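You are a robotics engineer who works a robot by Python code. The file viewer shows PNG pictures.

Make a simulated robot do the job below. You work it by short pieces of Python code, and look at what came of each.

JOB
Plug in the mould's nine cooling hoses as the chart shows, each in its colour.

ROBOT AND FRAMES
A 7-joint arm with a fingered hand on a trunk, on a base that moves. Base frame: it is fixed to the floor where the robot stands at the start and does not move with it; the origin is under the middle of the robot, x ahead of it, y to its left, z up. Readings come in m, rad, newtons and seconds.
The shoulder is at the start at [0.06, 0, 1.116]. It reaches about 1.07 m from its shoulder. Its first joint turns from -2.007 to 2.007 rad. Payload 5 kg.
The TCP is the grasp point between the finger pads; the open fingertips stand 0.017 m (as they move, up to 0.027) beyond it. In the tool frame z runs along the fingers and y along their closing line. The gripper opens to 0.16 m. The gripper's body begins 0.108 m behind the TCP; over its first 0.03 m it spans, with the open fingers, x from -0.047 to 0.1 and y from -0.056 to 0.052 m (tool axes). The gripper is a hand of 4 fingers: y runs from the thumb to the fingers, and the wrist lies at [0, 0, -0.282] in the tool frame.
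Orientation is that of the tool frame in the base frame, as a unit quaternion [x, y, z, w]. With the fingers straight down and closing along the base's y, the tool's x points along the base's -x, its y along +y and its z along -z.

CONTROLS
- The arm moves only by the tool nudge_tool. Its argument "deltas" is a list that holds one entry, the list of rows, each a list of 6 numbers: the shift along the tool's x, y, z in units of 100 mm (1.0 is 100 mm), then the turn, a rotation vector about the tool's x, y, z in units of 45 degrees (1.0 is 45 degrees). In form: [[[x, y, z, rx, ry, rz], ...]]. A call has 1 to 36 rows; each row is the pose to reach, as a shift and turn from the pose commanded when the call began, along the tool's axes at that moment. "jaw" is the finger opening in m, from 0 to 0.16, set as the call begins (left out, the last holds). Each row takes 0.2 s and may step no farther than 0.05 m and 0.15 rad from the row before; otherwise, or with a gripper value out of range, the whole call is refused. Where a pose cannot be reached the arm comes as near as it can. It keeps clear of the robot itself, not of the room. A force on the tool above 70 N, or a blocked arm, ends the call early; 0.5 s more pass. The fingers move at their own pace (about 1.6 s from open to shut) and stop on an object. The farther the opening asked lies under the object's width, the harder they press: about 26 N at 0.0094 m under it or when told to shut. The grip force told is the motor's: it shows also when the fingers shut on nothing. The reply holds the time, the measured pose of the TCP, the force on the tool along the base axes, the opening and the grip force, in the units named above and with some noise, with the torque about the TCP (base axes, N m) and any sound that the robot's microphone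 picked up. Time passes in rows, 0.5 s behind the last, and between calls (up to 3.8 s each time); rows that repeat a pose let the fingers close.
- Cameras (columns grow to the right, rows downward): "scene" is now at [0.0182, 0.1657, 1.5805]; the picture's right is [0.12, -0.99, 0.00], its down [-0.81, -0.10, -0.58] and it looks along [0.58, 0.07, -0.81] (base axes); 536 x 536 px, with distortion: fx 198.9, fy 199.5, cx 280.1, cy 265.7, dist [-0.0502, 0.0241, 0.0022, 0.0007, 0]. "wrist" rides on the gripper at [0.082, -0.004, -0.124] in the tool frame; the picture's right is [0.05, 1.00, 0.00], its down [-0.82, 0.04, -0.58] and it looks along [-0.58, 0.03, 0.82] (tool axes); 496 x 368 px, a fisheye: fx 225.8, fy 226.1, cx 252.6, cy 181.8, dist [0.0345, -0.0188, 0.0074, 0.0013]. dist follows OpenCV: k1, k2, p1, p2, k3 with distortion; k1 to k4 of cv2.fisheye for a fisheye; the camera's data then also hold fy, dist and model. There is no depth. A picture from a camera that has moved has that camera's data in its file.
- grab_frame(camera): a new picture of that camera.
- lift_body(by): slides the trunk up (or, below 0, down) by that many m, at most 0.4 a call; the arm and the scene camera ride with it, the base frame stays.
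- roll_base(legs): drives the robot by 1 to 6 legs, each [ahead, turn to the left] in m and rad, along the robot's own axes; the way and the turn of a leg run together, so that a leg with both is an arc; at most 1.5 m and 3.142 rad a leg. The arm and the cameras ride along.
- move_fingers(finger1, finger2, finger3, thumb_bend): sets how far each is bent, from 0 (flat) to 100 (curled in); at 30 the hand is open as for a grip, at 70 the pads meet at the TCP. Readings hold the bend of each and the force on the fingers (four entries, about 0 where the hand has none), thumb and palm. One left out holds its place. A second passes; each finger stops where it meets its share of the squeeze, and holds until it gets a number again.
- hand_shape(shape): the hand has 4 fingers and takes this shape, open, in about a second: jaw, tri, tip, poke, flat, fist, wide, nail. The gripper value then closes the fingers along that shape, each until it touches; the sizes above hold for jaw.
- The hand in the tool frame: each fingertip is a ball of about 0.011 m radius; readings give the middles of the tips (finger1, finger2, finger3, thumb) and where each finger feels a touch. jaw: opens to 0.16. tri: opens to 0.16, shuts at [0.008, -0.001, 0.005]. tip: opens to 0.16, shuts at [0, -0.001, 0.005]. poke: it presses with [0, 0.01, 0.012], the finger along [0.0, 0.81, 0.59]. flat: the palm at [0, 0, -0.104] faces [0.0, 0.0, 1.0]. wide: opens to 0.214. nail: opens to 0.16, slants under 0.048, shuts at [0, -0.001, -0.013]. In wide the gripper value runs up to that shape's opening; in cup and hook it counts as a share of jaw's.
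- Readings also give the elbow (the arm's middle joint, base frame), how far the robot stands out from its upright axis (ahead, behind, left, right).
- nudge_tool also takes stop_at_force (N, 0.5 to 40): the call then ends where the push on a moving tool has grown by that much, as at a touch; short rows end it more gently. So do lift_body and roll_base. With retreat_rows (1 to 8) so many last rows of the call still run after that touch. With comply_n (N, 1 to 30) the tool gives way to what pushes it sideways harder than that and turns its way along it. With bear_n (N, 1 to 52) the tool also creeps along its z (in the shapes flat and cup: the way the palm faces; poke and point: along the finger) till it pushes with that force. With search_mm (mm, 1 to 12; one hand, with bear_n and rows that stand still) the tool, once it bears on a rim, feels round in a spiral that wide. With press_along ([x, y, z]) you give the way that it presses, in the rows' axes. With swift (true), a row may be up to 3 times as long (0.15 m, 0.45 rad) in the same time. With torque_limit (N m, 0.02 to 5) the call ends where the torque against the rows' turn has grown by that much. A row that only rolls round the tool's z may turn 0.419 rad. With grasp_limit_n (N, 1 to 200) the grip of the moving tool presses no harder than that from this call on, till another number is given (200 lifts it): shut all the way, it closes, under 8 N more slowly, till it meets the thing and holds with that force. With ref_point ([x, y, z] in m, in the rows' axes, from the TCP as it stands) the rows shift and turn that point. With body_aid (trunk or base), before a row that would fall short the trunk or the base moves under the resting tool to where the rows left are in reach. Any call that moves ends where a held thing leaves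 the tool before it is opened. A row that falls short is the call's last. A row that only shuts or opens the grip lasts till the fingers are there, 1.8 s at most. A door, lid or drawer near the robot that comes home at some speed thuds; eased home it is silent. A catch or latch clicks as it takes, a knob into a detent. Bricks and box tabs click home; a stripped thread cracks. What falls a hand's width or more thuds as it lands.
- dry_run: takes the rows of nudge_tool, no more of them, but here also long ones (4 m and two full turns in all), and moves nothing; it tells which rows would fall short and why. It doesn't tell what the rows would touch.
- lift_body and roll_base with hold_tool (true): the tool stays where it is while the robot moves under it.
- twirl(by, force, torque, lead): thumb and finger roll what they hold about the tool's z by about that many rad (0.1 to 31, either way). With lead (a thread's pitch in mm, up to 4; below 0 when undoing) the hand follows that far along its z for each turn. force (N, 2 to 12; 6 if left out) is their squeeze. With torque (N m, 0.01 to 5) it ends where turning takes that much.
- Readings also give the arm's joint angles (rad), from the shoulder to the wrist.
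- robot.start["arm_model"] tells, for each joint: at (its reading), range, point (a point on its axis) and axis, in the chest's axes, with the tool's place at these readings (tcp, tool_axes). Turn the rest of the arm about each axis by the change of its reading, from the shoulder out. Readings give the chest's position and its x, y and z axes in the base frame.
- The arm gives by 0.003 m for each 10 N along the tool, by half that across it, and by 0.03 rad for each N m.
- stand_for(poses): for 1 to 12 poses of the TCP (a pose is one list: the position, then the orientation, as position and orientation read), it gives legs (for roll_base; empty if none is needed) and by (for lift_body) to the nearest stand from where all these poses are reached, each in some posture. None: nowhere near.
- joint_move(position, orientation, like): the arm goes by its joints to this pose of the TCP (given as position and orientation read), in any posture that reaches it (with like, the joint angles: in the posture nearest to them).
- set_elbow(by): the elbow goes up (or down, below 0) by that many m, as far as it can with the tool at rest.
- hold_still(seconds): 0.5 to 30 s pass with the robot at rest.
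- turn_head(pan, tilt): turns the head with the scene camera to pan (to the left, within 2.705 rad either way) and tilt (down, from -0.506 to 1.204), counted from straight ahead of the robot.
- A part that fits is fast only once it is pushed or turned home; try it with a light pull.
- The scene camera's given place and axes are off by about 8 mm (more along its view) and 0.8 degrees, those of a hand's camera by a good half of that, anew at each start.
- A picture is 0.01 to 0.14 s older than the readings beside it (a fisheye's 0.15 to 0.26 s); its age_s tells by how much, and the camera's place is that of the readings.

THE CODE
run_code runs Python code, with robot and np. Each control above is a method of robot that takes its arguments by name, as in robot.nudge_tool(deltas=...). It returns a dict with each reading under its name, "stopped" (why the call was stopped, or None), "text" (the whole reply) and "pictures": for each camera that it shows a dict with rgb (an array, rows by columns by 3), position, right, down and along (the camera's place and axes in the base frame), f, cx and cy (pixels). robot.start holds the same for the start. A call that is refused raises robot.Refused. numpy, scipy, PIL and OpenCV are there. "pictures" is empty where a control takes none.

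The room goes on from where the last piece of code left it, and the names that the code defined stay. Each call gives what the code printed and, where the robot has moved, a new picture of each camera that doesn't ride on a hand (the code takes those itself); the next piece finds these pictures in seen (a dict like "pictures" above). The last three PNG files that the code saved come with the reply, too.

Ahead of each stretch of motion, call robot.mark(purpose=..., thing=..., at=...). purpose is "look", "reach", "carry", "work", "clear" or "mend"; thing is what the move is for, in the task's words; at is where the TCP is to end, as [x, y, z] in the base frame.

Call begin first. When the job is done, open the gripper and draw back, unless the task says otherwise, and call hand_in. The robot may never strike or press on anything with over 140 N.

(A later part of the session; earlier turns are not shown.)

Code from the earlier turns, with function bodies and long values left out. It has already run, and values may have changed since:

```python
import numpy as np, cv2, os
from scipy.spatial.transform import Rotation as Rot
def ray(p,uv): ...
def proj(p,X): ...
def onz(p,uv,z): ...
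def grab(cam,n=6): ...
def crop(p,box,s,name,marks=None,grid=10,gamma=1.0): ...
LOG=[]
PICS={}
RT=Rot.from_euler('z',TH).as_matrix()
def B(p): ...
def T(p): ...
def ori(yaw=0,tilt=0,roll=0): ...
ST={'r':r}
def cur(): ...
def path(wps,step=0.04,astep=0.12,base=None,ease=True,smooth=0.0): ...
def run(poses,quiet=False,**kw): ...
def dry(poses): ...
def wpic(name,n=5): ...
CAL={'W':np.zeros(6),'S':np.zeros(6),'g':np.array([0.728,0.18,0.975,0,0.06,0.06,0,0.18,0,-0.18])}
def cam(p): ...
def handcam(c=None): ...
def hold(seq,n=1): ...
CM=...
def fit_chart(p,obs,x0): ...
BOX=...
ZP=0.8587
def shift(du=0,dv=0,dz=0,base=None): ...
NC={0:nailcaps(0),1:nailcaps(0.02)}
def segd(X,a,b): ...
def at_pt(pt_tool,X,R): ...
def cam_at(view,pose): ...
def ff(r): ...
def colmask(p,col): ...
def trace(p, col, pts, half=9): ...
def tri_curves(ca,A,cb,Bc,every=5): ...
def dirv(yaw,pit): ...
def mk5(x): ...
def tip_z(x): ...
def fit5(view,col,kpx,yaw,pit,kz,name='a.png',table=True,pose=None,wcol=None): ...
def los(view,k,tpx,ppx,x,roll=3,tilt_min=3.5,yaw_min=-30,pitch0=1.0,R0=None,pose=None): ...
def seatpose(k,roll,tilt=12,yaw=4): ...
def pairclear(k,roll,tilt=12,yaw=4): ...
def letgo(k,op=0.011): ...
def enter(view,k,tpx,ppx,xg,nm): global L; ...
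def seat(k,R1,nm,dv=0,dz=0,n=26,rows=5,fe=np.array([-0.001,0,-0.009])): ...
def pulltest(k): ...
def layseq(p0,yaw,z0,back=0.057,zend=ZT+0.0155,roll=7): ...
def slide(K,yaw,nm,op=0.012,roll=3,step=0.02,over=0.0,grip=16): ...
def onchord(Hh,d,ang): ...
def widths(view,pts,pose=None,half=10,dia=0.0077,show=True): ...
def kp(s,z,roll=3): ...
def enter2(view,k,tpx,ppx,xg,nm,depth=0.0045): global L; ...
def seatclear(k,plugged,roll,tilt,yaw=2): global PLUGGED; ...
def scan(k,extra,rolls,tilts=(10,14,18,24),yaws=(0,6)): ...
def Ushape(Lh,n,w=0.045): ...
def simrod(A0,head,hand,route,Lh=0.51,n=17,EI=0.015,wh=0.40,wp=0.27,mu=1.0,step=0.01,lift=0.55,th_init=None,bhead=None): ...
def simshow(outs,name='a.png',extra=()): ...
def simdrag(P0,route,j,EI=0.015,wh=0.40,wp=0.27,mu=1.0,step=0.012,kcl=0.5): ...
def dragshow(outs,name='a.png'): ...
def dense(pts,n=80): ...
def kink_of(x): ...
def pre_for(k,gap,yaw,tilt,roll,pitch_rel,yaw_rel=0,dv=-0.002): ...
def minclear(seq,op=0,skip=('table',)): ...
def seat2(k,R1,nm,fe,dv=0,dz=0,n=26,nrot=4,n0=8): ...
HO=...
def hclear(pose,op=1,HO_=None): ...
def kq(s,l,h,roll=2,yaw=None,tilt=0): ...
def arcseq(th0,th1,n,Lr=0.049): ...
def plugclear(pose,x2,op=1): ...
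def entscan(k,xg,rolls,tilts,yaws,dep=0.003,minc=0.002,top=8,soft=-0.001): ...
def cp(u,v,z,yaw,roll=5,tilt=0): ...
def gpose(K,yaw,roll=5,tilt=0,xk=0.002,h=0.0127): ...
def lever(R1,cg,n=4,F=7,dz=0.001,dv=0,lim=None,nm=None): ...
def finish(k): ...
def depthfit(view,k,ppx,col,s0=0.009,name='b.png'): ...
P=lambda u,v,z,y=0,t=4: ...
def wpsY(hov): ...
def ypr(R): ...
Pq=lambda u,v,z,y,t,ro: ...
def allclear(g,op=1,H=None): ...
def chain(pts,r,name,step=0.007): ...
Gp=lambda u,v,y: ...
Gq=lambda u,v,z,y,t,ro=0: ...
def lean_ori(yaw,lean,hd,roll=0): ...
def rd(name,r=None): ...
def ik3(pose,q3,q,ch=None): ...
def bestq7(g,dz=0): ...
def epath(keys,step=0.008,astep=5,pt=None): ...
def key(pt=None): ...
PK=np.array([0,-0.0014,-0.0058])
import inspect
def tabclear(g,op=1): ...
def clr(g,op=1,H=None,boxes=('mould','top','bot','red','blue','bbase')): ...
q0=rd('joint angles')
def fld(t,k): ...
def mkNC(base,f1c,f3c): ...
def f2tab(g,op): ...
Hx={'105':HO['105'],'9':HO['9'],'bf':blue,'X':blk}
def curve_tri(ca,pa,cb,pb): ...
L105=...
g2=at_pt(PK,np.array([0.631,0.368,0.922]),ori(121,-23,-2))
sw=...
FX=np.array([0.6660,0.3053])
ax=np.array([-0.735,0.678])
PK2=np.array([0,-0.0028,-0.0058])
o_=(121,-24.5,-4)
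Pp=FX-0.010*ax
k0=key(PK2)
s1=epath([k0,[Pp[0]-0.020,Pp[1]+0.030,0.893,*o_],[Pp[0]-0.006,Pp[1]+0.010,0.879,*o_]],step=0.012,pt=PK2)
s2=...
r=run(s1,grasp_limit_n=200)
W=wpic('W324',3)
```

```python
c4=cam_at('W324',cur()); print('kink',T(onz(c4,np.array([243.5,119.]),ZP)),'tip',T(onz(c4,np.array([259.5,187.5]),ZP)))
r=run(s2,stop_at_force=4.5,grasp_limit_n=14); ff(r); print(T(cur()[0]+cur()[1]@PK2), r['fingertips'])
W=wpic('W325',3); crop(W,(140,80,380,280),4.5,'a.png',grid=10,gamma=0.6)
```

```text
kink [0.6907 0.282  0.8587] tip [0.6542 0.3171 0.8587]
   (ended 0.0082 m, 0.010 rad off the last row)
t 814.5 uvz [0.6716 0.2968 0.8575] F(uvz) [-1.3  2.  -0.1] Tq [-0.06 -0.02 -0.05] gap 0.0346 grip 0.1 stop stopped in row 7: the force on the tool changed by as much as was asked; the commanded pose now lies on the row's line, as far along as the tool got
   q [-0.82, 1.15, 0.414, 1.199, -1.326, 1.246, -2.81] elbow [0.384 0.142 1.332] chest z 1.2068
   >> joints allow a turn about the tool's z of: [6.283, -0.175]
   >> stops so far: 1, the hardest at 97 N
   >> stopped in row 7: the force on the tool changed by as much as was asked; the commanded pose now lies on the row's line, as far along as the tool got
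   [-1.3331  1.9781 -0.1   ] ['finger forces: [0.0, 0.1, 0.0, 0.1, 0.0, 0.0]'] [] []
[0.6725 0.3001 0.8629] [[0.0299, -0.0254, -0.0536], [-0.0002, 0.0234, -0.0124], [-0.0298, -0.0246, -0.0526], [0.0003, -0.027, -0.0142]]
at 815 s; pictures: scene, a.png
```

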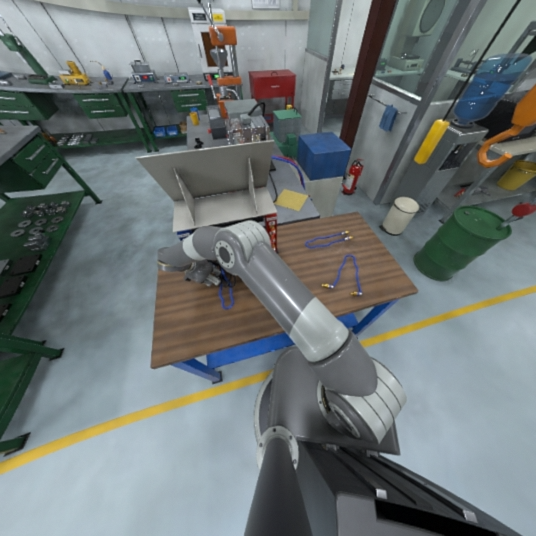

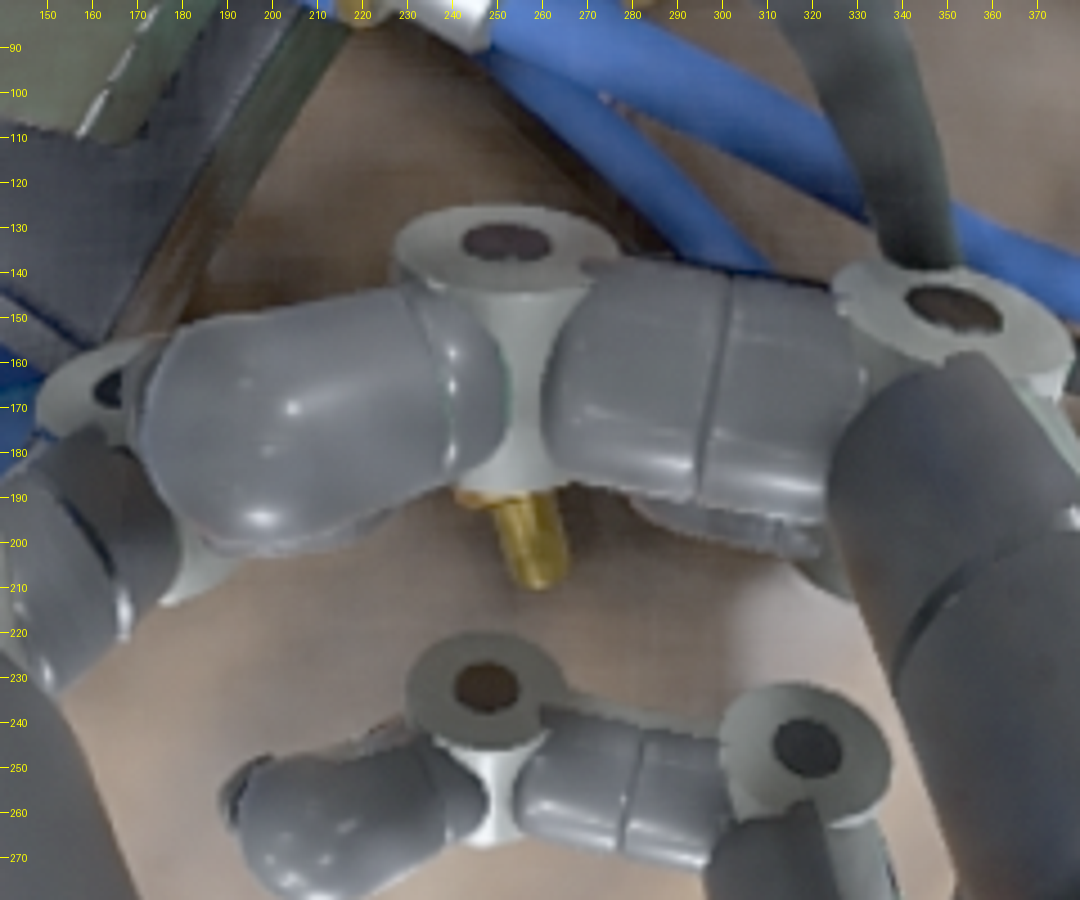

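```python
print(proj(cam_at('W325',cur()),cur()[0]+cur()[1]@PK2))
r=run(hold([shift(0,0,-0.001),shift(0,0,-0.002),shift(0,0,-0.003)],2)); ff(r); print(T(cur()[0]+cur()[1]@PK2), r['fingertips'])
```

```text
[250.0232 175.1393]
t 815.7 uvz [0.6716 0.2969 0.854 ] F(uvz) [1.  1.5 2.6] Tq [-0.21  0.13  0.03] gap 0.0348 grip 0.1 stop None
   q [-0.819, 1.154, 0.414, 1.199, -1.326, 1.241, -2.806] elbow [0.384 0.139 1.331] chest z 1.2069
   >> joints allow a turn about the tool's z of: [6.283, -0.175]
   >> stops so far: 1, the hardest at 97 N
   [0.4298 1.0126 3.3   ] ['finger forces: [0.0, 0.0, 0.1, 0.1, 0.0, 0.0]'] [] []
[0.6725 0.3002 0.8594] [[0.0301, -0.0259, -0.0531], [-0.0002, 0.0234, -0.0124], [-0.0298, -0.0246, -0.0526], [0.0003, -0.027, -0.0142]]
at 816 s; pictures: scene
```

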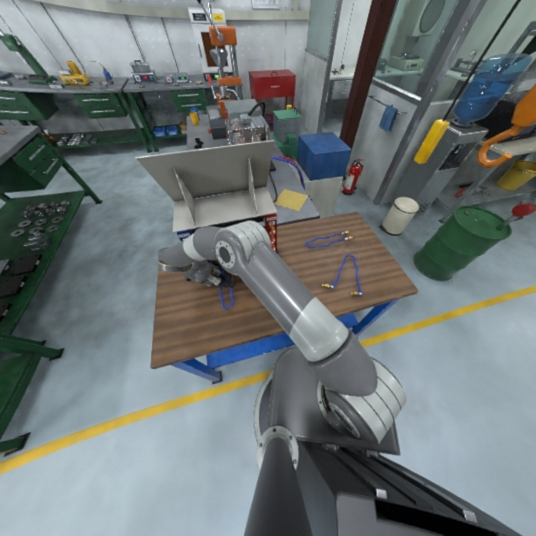

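```python
r=robot.move_fingers(finger2=92,thumb_bend=92); ST['r']=r; LOG.append(r['text']); ff(r); print(r['fingertips'],rd('bend'))
W=wpic('W326',3); crop(W,(140,80,380,280),4.5,'a.png',grid=10,gamma=0.6)
```

```text
[0.6086 2.4576 6.2   ] ['finger forces: [0.0, 10.0, 0.1, 0.0, 12.5, 0.1]'] ['touch: [-, [-0.0025, 0.0126, -0.0047], -, [0.0011, -0.0026, -0.0052]]'] []
[[0.0292, -0.0245, -0.0533], [0.0004, 0.0203, -0.0126], [-0.0298, -0.0246, -0.0526], [-0.0002, -0.0131, -0.0129]] [100.  71. 100.  63.]
at 817 s; pictures: scene, a.png
```

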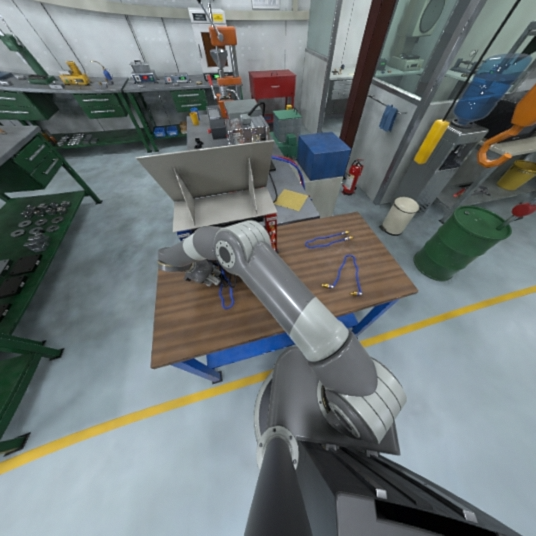

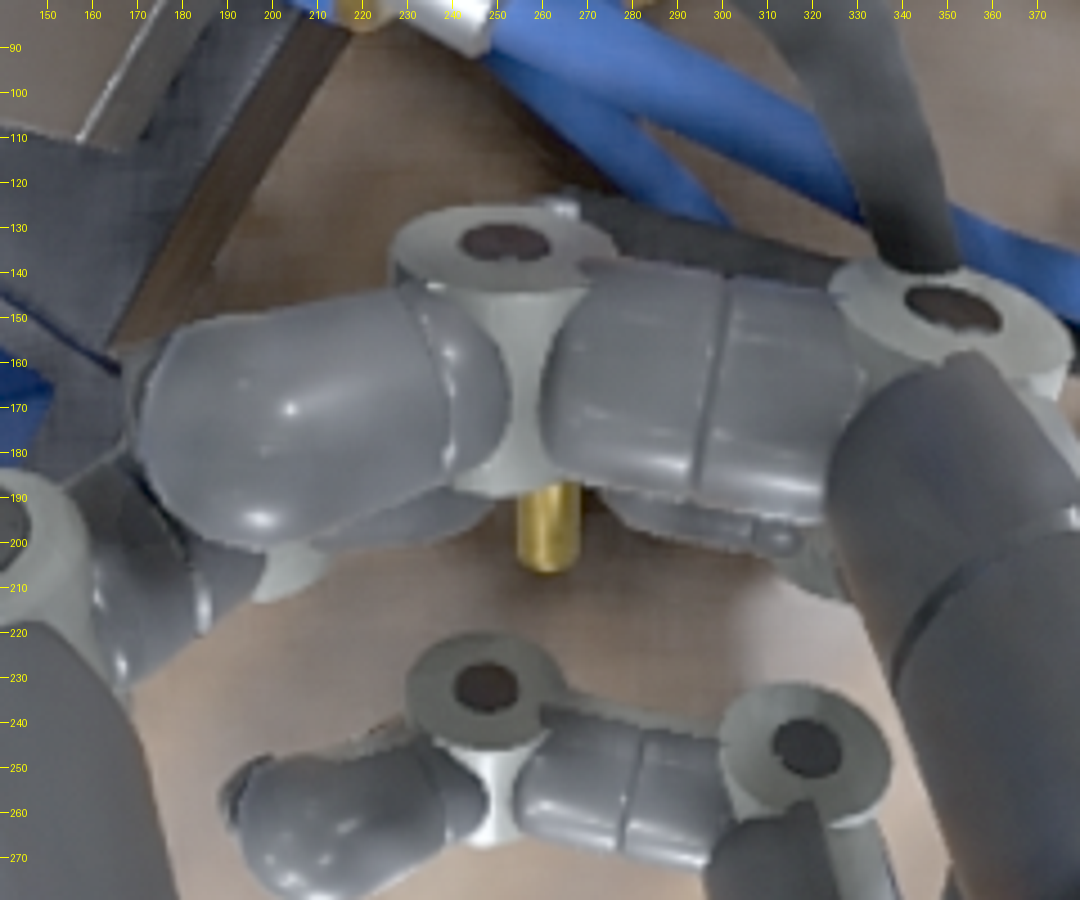

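```python
ST['cmd']=cur(); k0=key(PK2)
seq=epath([k0,[0.669,0.305,0.866,121,-24,-4],[0.650,0.328,0.874,116,-19,-3],[0.622,0.358,0.880,104,-8,0]],step=0.009,astep=3.5,pt=PK2)
for g in seq[::3]: print(clr(g,6,Hx))
print(dry(seq)['text'][:100])
robot.mark(purpose='carry',thing='free plug of the black hose 6-3, out from under the loop',at=[float(x) for x in seq[-1][0]])
r=run(seq); ff(r); print(r['fingertips'])
W=wpic('W327',4); crop(W,(0,0,496,368),2.2,'a.png',grid=20,gamma=0.65); crop(W,(215,105,305,225),8,'b.png',grid=5,gamma=0.6)
```

```text
([('blue', (0.0054, 'th2')), ('bbase', (0.0071, 'th1'))], {'105': (-0.0104, 'f22'), '9': (-0.0004, 'f1c'), 'bf': (0.0051, 'f21'), 'X': (0.0108, 'f21')}, 0.0112)
([('blue', (0.0157, 'th2')), ('bbase', (0.0216, 'th1'))], {'105': (-0.0019, 'f1c'), '9': (0.021, 'f1c'), 'bf': (0.0237, 'f21'), 'X': (0.0362, 'f21')}, 0.0216)
([('blue', (0.0251, 'th2')), ('bbase', (0.0345, 'th1'))], {'105': (0.0136, 'f1c'), '9': (0.0412, 'f1c'), 'bf': (0.0406, 'f21'), 'X': (0.0541, 'f1c')}, 0.03)
([('blue', (0.035, 'th2')), ('plug5', (0.0431, 'cam0'))], {'105': (0.032, 'f1c'), '9': (0.0588, 'f1c'), 'bf': (0.0565, 'f21'), 'X': (0.0697, 'f1c')}, 0.0374)
every row is in reach
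fingertips at the last pose, as now bent (base frame): [[0.465, 0.567, 0.928],
t 819.6 uvz [0.6198 0.3563 0.8713] F(uvz) [ 1.  -0.7  0.6] Tq [-0.01  0.02  0.02] gap 0.0377 grip 9.9 stop None
   q [-0.742, 1.152, 0.569, 1.154, -1.096, 1.293, -2.733] elbow [0.393 0.12  1.336] chest z 1.2069
   >> touch: [-, [-0.0009, 0.0148, -0.0031], -, [0.0003, -0.0024, -0.0008]]
   >> joints allow a turn about the tool's z of: [6.283, -0.175]
   >> stops so far: 1, the hardest at 97 N
   [ 1.0265 -0.653   0.6   ] ['finger forces: [0.1, 10.4, 0.1, 0.0, 10.3, 0.1]'] ['touch: [-, [-0.0009, 0.0148, -0.0031], -, [0.0003, -0.0024, -0.0008]]'] []
[[0.0292, -0.0245, -0.0533], [0.0004, 0.0223, -0.0103], [-0.0298, -0.0246, -0.0526], [-0.0003, -0.0109, -0.0123]]
at 820 s; pictures: scene, a.png, b.png
```

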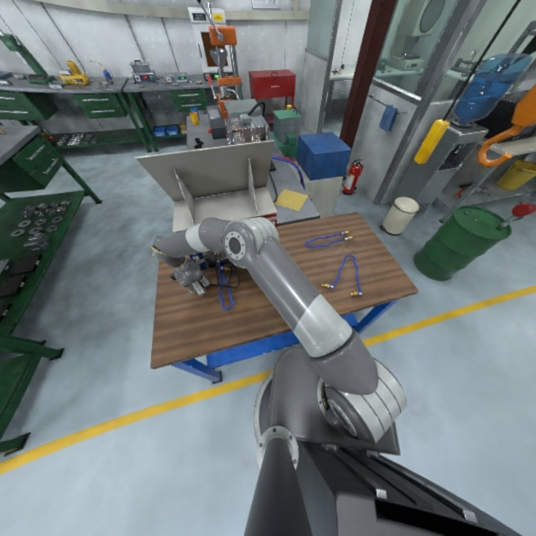

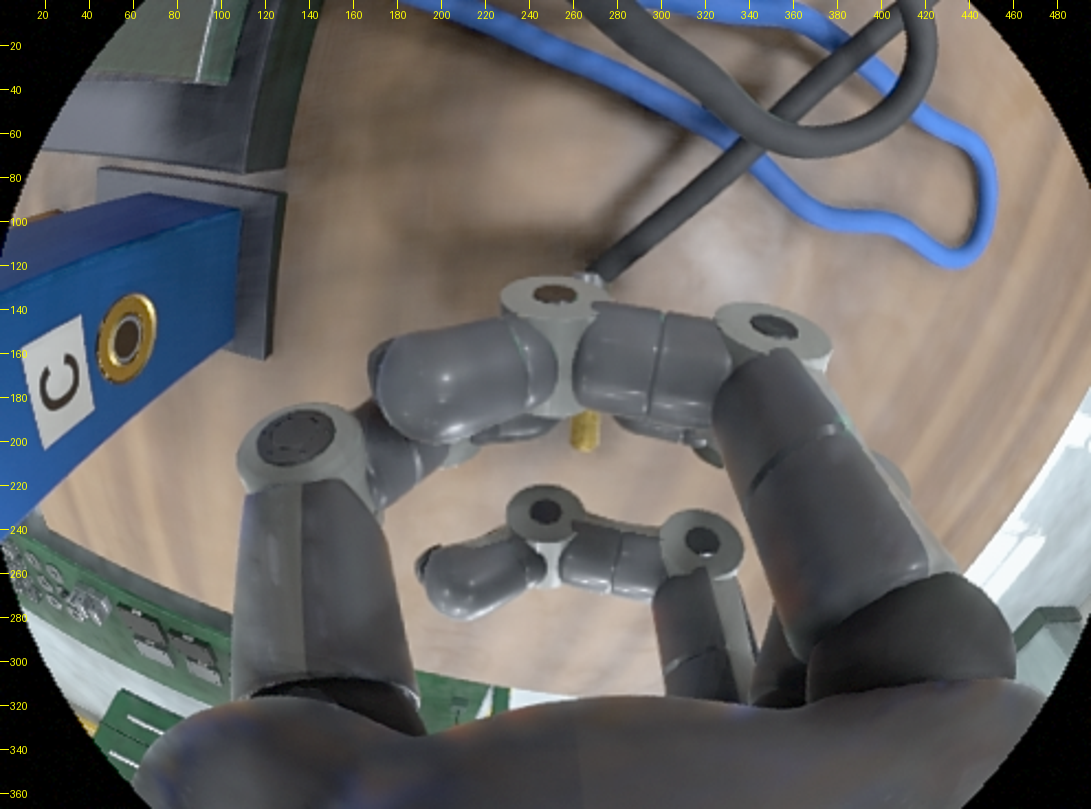

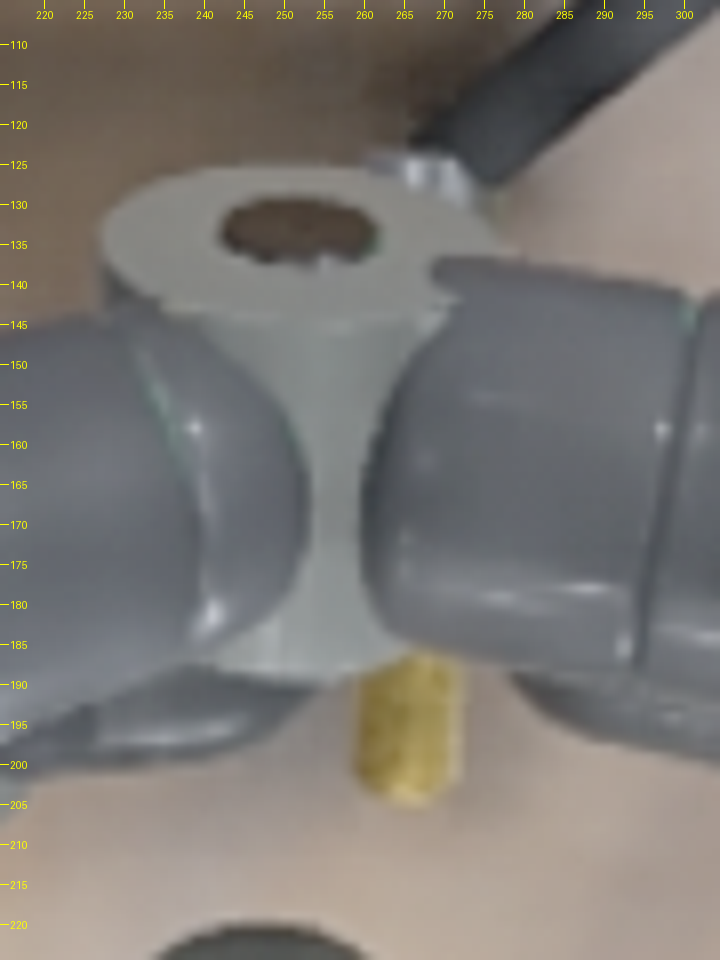

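```python
Hc=handcam(); o=np.array(Hc['position'])
def tool_at(px,z): 
    d=ray(Hc,np.array(px,float)); return o+d*(z-o[2])/d[2]
for z in (-0.006,-0.003,0,0.003,0.006):
    a=tool_at((265,202.5),z); b=tool_at((267.5,125.5),z); print(z,a.round(4),b.round(4),np.linalg.norm(a-b).round(4))
print('nose width px 13 ->', 13/225.8*np.linalg.norm(tool_at((265,195),0)-o))
```

```text
-0.006 [-0.0222  0.0084 -0.006 ] [ 0.0339  0.0057 -0.006 ] 0.0562
-0.003 [-0.0248  0.0087 -0.003 ] [ 0.0327  0.006  -0.003 ] 0.0576
0 [-0.0274  0.0091 -0.    ] [0.0316 0.0063 0.    ] 0.059
0.003 [-0.0299  0.0094  0.003 ] [0.0304 0.0065 0.003 ] 0.0604
0.006 [-0.0325  0.0097  0.006 ] [0.0293 0.0068 0.006 ] 0.0618
nose width px 13 -> 0.009238396171611367
at 820 s; pictures: none, as the robot has not moved
```

```python
def tool_x(px,x):
    d=ray(Hc,np.array(px,float)); return o+d*(x-o[0])/d[0]
for w in (0.010,0.0115,0.013):
    print(w,'f3 DIP',tool_x((248,233),-0.03+w).round(4),'PIP',tool_x((319.5,245),-0.03+w).round(4),'| f1 DIP',tool_x((251.5,133.5),0.03+w).round(4),'PIP',tool_x((352,148.5),0.03+w).round(4))
P4,R4,N4=NC[4]; print(np.round(P4[[k for k,n in enumerate(N4) if n=='f3']][::2],3))
W=PICS['W327']; crop(W,(170,110,400,300),4.5,'a.png',grid=10,gamma=0.6)
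```

```text
0.01 f3 DIP [-0.02   -0.0031 -0.0365] PIP [-0.02    0.0381 -0.0454] | f1 DIP [ 0.04   -0.0034 -0.0326] PIP [ 0.04    0.0403 -0.0419]
0.0115 f3 DIP [-0.0185 -0.0032 -0.0378] PIP [-0.0185  0.0375 -0.0466] | f1 DIP [ 0.0415 -0.0035 -0.0361] PIP [ 0.0415  0.0386 -0.045 ]
0.013 f3 DIP [-0.017  -0.0032 -0.0391] PIP [-0.017   0.0368 -0.0478] | f1 DIP [ 0.043  -0.0035 -0.0396] PIP [ 0.043   0.0369 -0.0481]
[[-0.03   0.042 -0.11 ]
 [-0.03   0.041 -0.095]
 [-0.03   0.039 -0.081]
 [-0.03   0.038 -0.066]
 [-0.03   0.037 -0.051]
 [-0.03   0.036 -0.044]
 [-0.03   0.022 -0.038]
 [-0.03   0.007 -0.033]
 [-0.03   0.    -0.03 ]
 [-0.03  -0.013 -0.036]
 [-0.03  -0.026 -0.042]]
at 820 s; pictures: a.png
```

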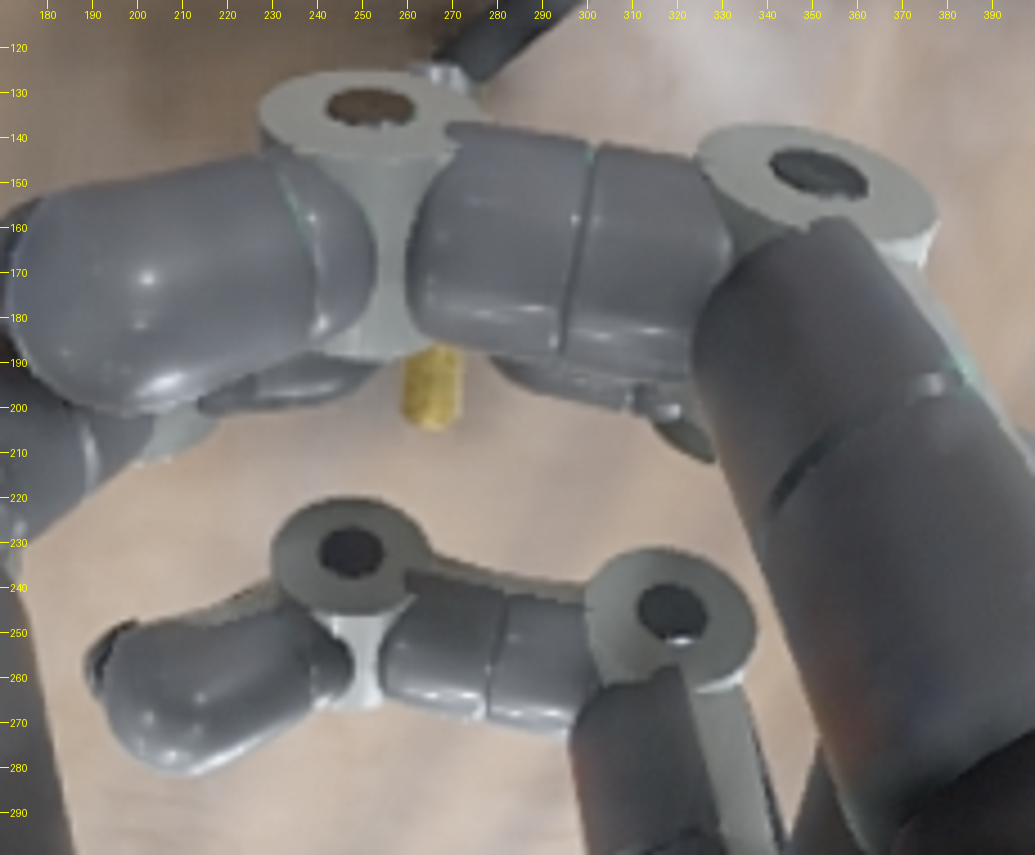

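```python
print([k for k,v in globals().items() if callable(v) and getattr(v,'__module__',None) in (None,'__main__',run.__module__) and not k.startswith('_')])
print(CAL.keys() if isinstance(CAL,dict) else CAL)
print(CM); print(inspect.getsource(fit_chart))
S=grab('scene',8); PICS['S328']=S; crop(S,(125,130,295,260),6.5,'a.png',grid=10,gamma=0.9)
```

```text
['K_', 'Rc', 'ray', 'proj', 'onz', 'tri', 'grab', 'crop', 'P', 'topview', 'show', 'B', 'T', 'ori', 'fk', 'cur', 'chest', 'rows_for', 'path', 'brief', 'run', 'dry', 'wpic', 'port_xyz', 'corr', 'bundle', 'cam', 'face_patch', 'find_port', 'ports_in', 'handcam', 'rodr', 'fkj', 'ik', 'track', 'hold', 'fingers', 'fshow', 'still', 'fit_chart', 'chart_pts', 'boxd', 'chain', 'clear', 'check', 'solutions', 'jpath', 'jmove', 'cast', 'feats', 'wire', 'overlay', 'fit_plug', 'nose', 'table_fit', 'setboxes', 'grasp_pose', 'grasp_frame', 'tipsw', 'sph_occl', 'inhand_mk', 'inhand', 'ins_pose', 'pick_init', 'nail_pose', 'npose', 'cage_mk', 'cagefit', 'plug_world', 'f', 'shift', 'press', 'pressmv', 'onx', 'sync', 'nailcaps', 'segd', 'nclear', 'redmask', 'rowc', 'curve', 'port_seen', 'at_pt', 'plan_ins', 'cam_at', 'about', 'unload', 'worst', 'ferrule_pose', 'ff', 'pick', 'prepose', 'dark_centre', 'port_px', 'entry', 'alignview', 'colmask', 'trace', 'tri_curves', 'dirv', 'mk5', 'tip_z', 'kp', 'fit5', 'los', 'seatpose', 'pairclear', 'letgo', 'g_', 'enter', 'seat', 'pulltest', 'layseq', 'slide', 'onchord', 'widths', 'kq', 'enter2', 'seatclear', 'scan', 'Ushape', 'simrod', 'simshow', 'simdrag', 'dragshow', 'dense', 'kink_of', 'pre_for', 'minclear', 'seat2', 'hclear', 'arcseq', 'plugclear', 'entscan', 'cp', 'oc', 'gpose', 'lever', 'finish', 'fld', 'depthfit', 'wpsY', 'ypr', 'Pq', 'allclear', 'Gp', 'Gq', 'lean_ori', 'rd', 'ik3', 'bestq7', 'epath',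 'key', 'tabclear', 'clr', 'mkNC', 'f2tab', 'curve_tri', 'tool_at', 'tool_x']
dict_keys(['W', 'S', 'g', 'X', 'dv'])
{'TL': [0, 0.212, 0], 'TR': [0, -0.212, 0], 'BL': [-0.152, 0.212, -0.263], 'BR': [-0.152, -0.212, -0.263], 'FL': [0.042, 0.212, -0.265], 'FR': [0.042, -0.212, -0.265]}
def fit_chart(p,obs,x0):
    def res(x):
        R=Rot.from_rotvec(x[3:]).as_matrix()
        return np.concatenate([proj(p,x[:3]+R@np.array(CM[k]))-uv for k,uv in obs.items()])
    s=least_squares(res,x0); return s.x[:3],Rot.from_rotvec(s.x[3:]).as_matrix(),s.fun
at 820 s; pictures: a.png
```

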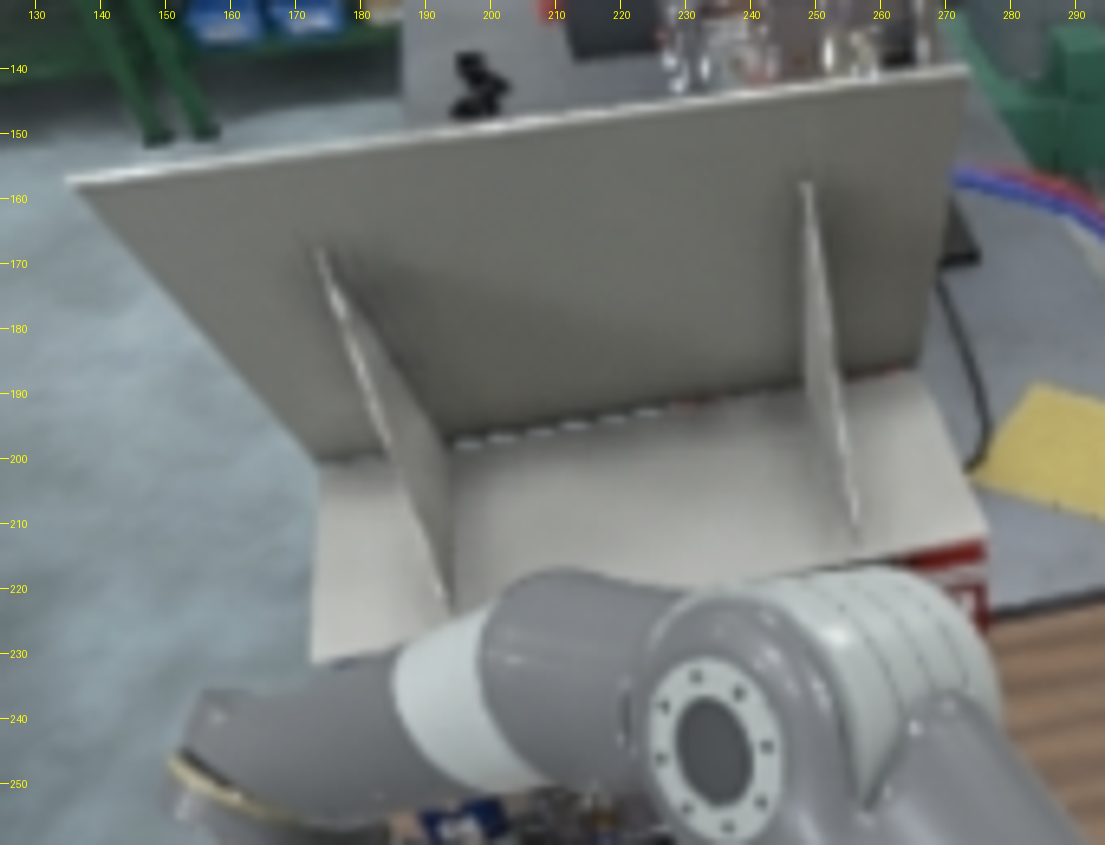

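```python
Sc=cam(PICS['S328']) if len(inspect.signature(cam).parameters)==1 else None
```

```text
(p)
at 820 s; pictures: none, as the robot has not moved
```

```python
Sc=cam(PICS['S328'])
obs={'TR':(135,157.3),'TL':(273,140),'BR':(173.2,200.3),'BL':(265.7,186),'FR':(172.6,231),'FL':(276.5,211.5)}
R0c=RT@Rot.from_euler('z',180,degrees=True).as_matrix()
pc,Rcx,e=fit_chart(Sc,obs,np.r_[B([0.767,0.175,1.385]),Rot.from_matrix(R0c).as_rotvec()]); print(T(pc),e.round(1))
for k in CM: print(k,T(pc+Rcx@np.array(CM[k])))
for z in (1.112,1.118,1.124):
    print(z,[np.round(T(onz(Sc,np.array(px,float),z))[:2],3).tolist() for px in [(172.6,231),(276.5,211.5),(173.2,200.3),(265.7,186),(194.3,223.5),(256.5,213),(193,198),(248.5,188.5)]])
# rib tops on planes v=const
def onv(p,px,v):
    d=RT.T@ray(p,np.array(px,float)); o=T(p['position']); return o+d*(v-o[1])/d[1]
print(onv(Sc,(173.5,168),0.303),onv(Sc,(248.5,157.5),0.05))
S7=cam(PICS['S317']); crop(PICS['S317'],(165,200,285,260),9,'a.png',grid=5,gamma=0.7)
```

```text
[0.7722 0.1774 1.3834] [ 0.1 -0.   0.1  0.1  0.2  0.4 -0.  -0.4 -0.4 -0.1 -0.  -0. ]
TL [ 0.7706 -0.0346  1.3833]
TR [0.7738 0.3894 1.3835]
BL [ 0.9235 -0.0357  1.1209]
BR [0.9267 0.3883 1.121 ]
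FL [ 0.7296 -0.0342  1.1182]
FR [0.7327 0.3898 1.1183]
1.112 [[0.739, 0.391], [0.737, -0.036], [0.944, 0.393], [0.934, -0.038], [0.759, 0.306], [0.751, 0.048], [0.935, 0.306], [0.936, 0.046]]
1.118 [[0.732, 0.388], [0.73, -0.034], [0.935, 0.391], [0.924, -0.036], [0.751, 0.304], [0.743, 0.049], [0.926, 0.304], [0.927, 0.048]]
1.124 [[0.725, 0.386], [0.723, -0.032], [0.925, 0.388], [0.915, -0.034], [0.744, 0.303], [0.736, 0.05], [0.917, 0.302], [0.918, 0.049]]
[0.7934 0.303  1.3272] [0.7929 0.05   1.3268]
at 820 s; pictures: a.png
```

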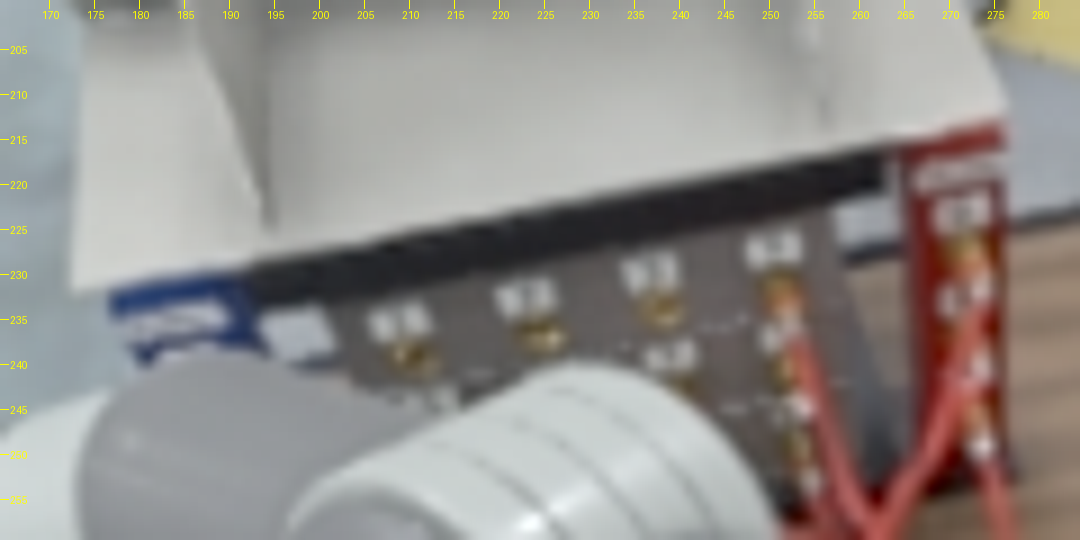

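```python
PP=np.array([0,0.006,-0.001])
BOX['foot']=([0.731,-0.035,1.108],[0.93,0.39,1.118]); BOX['ribL']=([0.745,0.301,1.118],[0.93,0.307,1.33]); BOX['ribR']=([0.745,0.046,1.118],[0.93,0.052,1.33])
k0=key(PP); print(np.round(k0,3))
keysA=[k0,[0.57,0.352,0.879,101,-5,0],[0.532,0.328,0.882,98,-3,0],[0.533,0.312,0.935,93,3,0],[0.560,0.285,1.01,74,11,0]]
seq=epath(keysA,step=0.016,astep=6,pt=PP); print(len(seq))
Hall={k:HO[k] for k in ('105','9','7','118','4')}
for g in seq[::2]: h,hh,sp=clr(g,6,Hall); print(h[0],min(hh.items(),key=lambda kv:kv[1][0]))
print(dry(seq)['text'][:100])
robot.mark(purpose='carry',thing='free plug of the black hose 6-3, round the front of the 10-5 loop',at=[float(x) for x in seq[-1][0]])
r=run(seq); ff(r); print(r['fingertips'])
W=wpic('W329',3); crop(W,(0,0,496,368),2.2,'a.png',grid=20,gamma=0.65)
S=grab('scene',4); crop(S,(170,200,300,330),8,'b.png',grid=10,gamma=0.7)
```

```text
[  0.614   0.355   0.875 104.     -8.      0.   ]
16
('blue', (0.0418, 'th2')) ('105', (0.0344, 'f1c'))
('blue', (0.0703, 'th2')) ('105', (0.0354, 'f1c'))
('plug5', (0.0949, 'cam0')) ('105', (0.0309, 'f1c'))
('plug9', (0.1021, 'th2')) ('105', (0.0319, 'f1c'))
('plug5', (0.0895, 'th2')) ('105', (0.0386, 'th1'))
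('plug5', (0.079, 'th2')) ('105', (0.0497, 'th1'))
('plug5', (0.0775, 'th2')) ('105', (0.0683, 'th1'))
('plug5', (0.0846, 'th1')) ('105', (0.0803, 'th1'))
every row is in reach
fingertips at the last pose, as now bent (base frame): [[0.441, 0.445, 1.052],
t 823.3 uvz [0.5675 0.2826 1.0059] F(uvz) [ 0.5 -0.1 -0.3] Tq [ 0.02 -0.01  0.01] gap 0.0378 grip 9.9 stop None
   q [-0.269, 0.723, 0.822, 1.738, -0.771, 0.92, -2.232] elbow [ 0.334 -0.033  1.477] chest z 1.2069
   >> touch: [-, [-0.0016, 0.0152, -0.0017], -, [0.002, -0.0024, -0.0016]]
   >> joints allow a turn about the tool's z of: [6.283, -0.873]
   >> stops so far: 1, the hardest at 97 N
   [ 0.4993 -0.1033 -0.3   ] ['finger forces: [0.0, 10.1, 0.0, 0.0, 10.6, 0.0]'] ['touch: [-, [-0.0016, 0.0152, -0.0017], -, [0.002, -0.0024, -0.0016]]'] []
[[0.0292, -0.0245, -0.0533], [0.0004, 0.0223, -0.0103], [-0.0298, -0.0246, -0.0526], [-0.0003, -0.0109, -0.0123]]
at 823 s; pictures: scene, a.png, b.png
```

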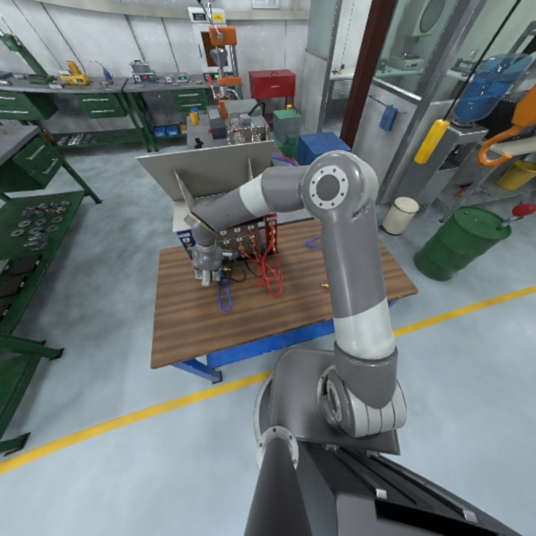

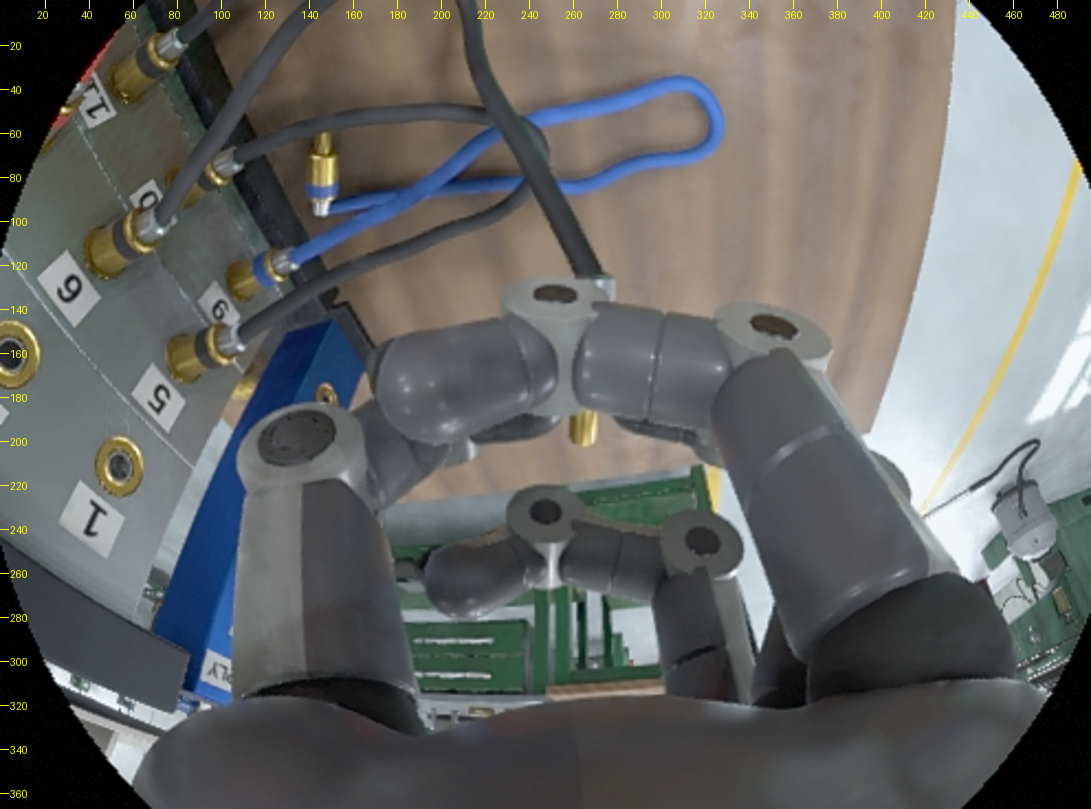

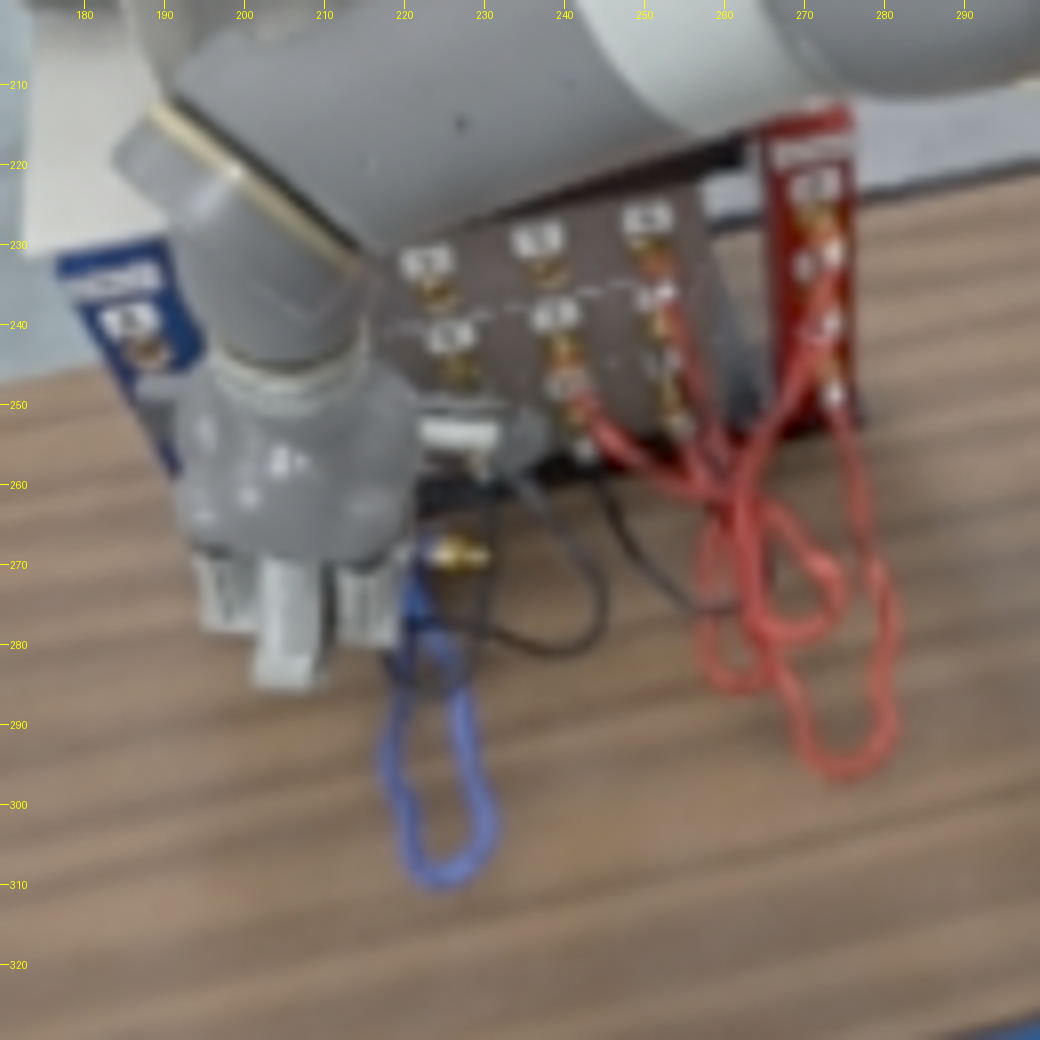

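```python
k0=key(PP)
keysB=[k0,[0.61,0.255,1.095,48,19,0],[0.685,0.22,1.162,28,22,0],[0.752,0.208,1.166,22,19,0],[0.768,0.206,1.156,22,17,0]]
seq=epath(keysB,step=0.018,astep=6,pt=PP); print(len(seq))
BX=('mould','top','blue','foot','ribL','ribR')
for g in seq[::2]+seq[-1:]: h,hh,sp=clr(g,6,None,boxes=BX); print(h)
print(dry(seq)['text'][:100])
robot.mark(purpose='carry',thing='free plug of the black hose 6-3, to the flat top of the mould for a regrip',at=[float(x) for x in seq[-1][0]])
r=run(seq); ff(r); print(r['fingertips'])
W=wpic('W330',3); crop(W,(0,0,496,368),2.2,'a.png',grid=20,gamma=0.8)
S=grab('scene',4); crop(S,(170,170,300,300),8,'b.png',grid=10,gamma=0.7)
```

```text
18
[('top', (0.0816, 'th2')), ('plug5', (0.0862, 'th1'))]
[('top', (0.0694, 'th2')), ('foot', (0.0766, 'th2'))]
[('top', (0.0622, 'th2')), ('foot', (0.067, 'th2'))]
[('top', (0.0601, 'th1')), ('foot', (0.0633, 'th2'))]
[('top', (0.0484, 'th1')), ('foot', (0.0495, 'th1'))]
[('foot', (0.0457, 'th1')), ('top', (0.0501, 'th1'))]
[('foot', (0.0489, 'th1')), ('top', (0.0574, 'th1'))]
[('ribL', (0.046, 'f3c')), ('foot', (0.0464, 'f20'))]
[('ribL', (0.0351, 'f22')), ('foot', (0.0402, 'f20'))]
[('ribL', (0.0336, 'f22')), ('foot', (0.037, 'f20'))]
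every row is in reach
fingertips at the last pose, as now bent (base frame): [[0.619, 0.436, 1.193],
t 827.3 uvz [0.7717 0.1997 1.1536] F(uvz) [-1.7  0.7  3. ] Tq [0.06 0.03 0.01] gap 0.0381 grip 11.4 stop None
   q [-0.379, 0.756, 0.578, 1.124, -0.778, 1.26, -1.789] elbow [ 0.346 -0.01   1.464] chest z 1.207
   >> touch: [-, [-0.0011, 0.0159, -0.0016], -, [-0.0012, -0.0017, -0.0014]]
   >> joints allow a turn about the tool's z of: [5.934, -1.222]
   >> stops so far: 1, the hardest at 97 N
   [-1.749   0.7424  3.    ] ['finger forces: [0.0, 12.4, 0.1, 0.1, 11.1, 0.0]'] ['touch: [-, [-0.0011, 0.0159, -0.0016], -, [-0.0012, -0.0017, -0.0014]]'] []
[[0.0292, -0.0245, -0.0533], [0.0, 0.0239, -0.011], [-0.0298, -0.0246, -0.0526], [-0.0003, -0.0105, -0.0124]]
at 827 s; pictures: scene, a.png, b.png
```

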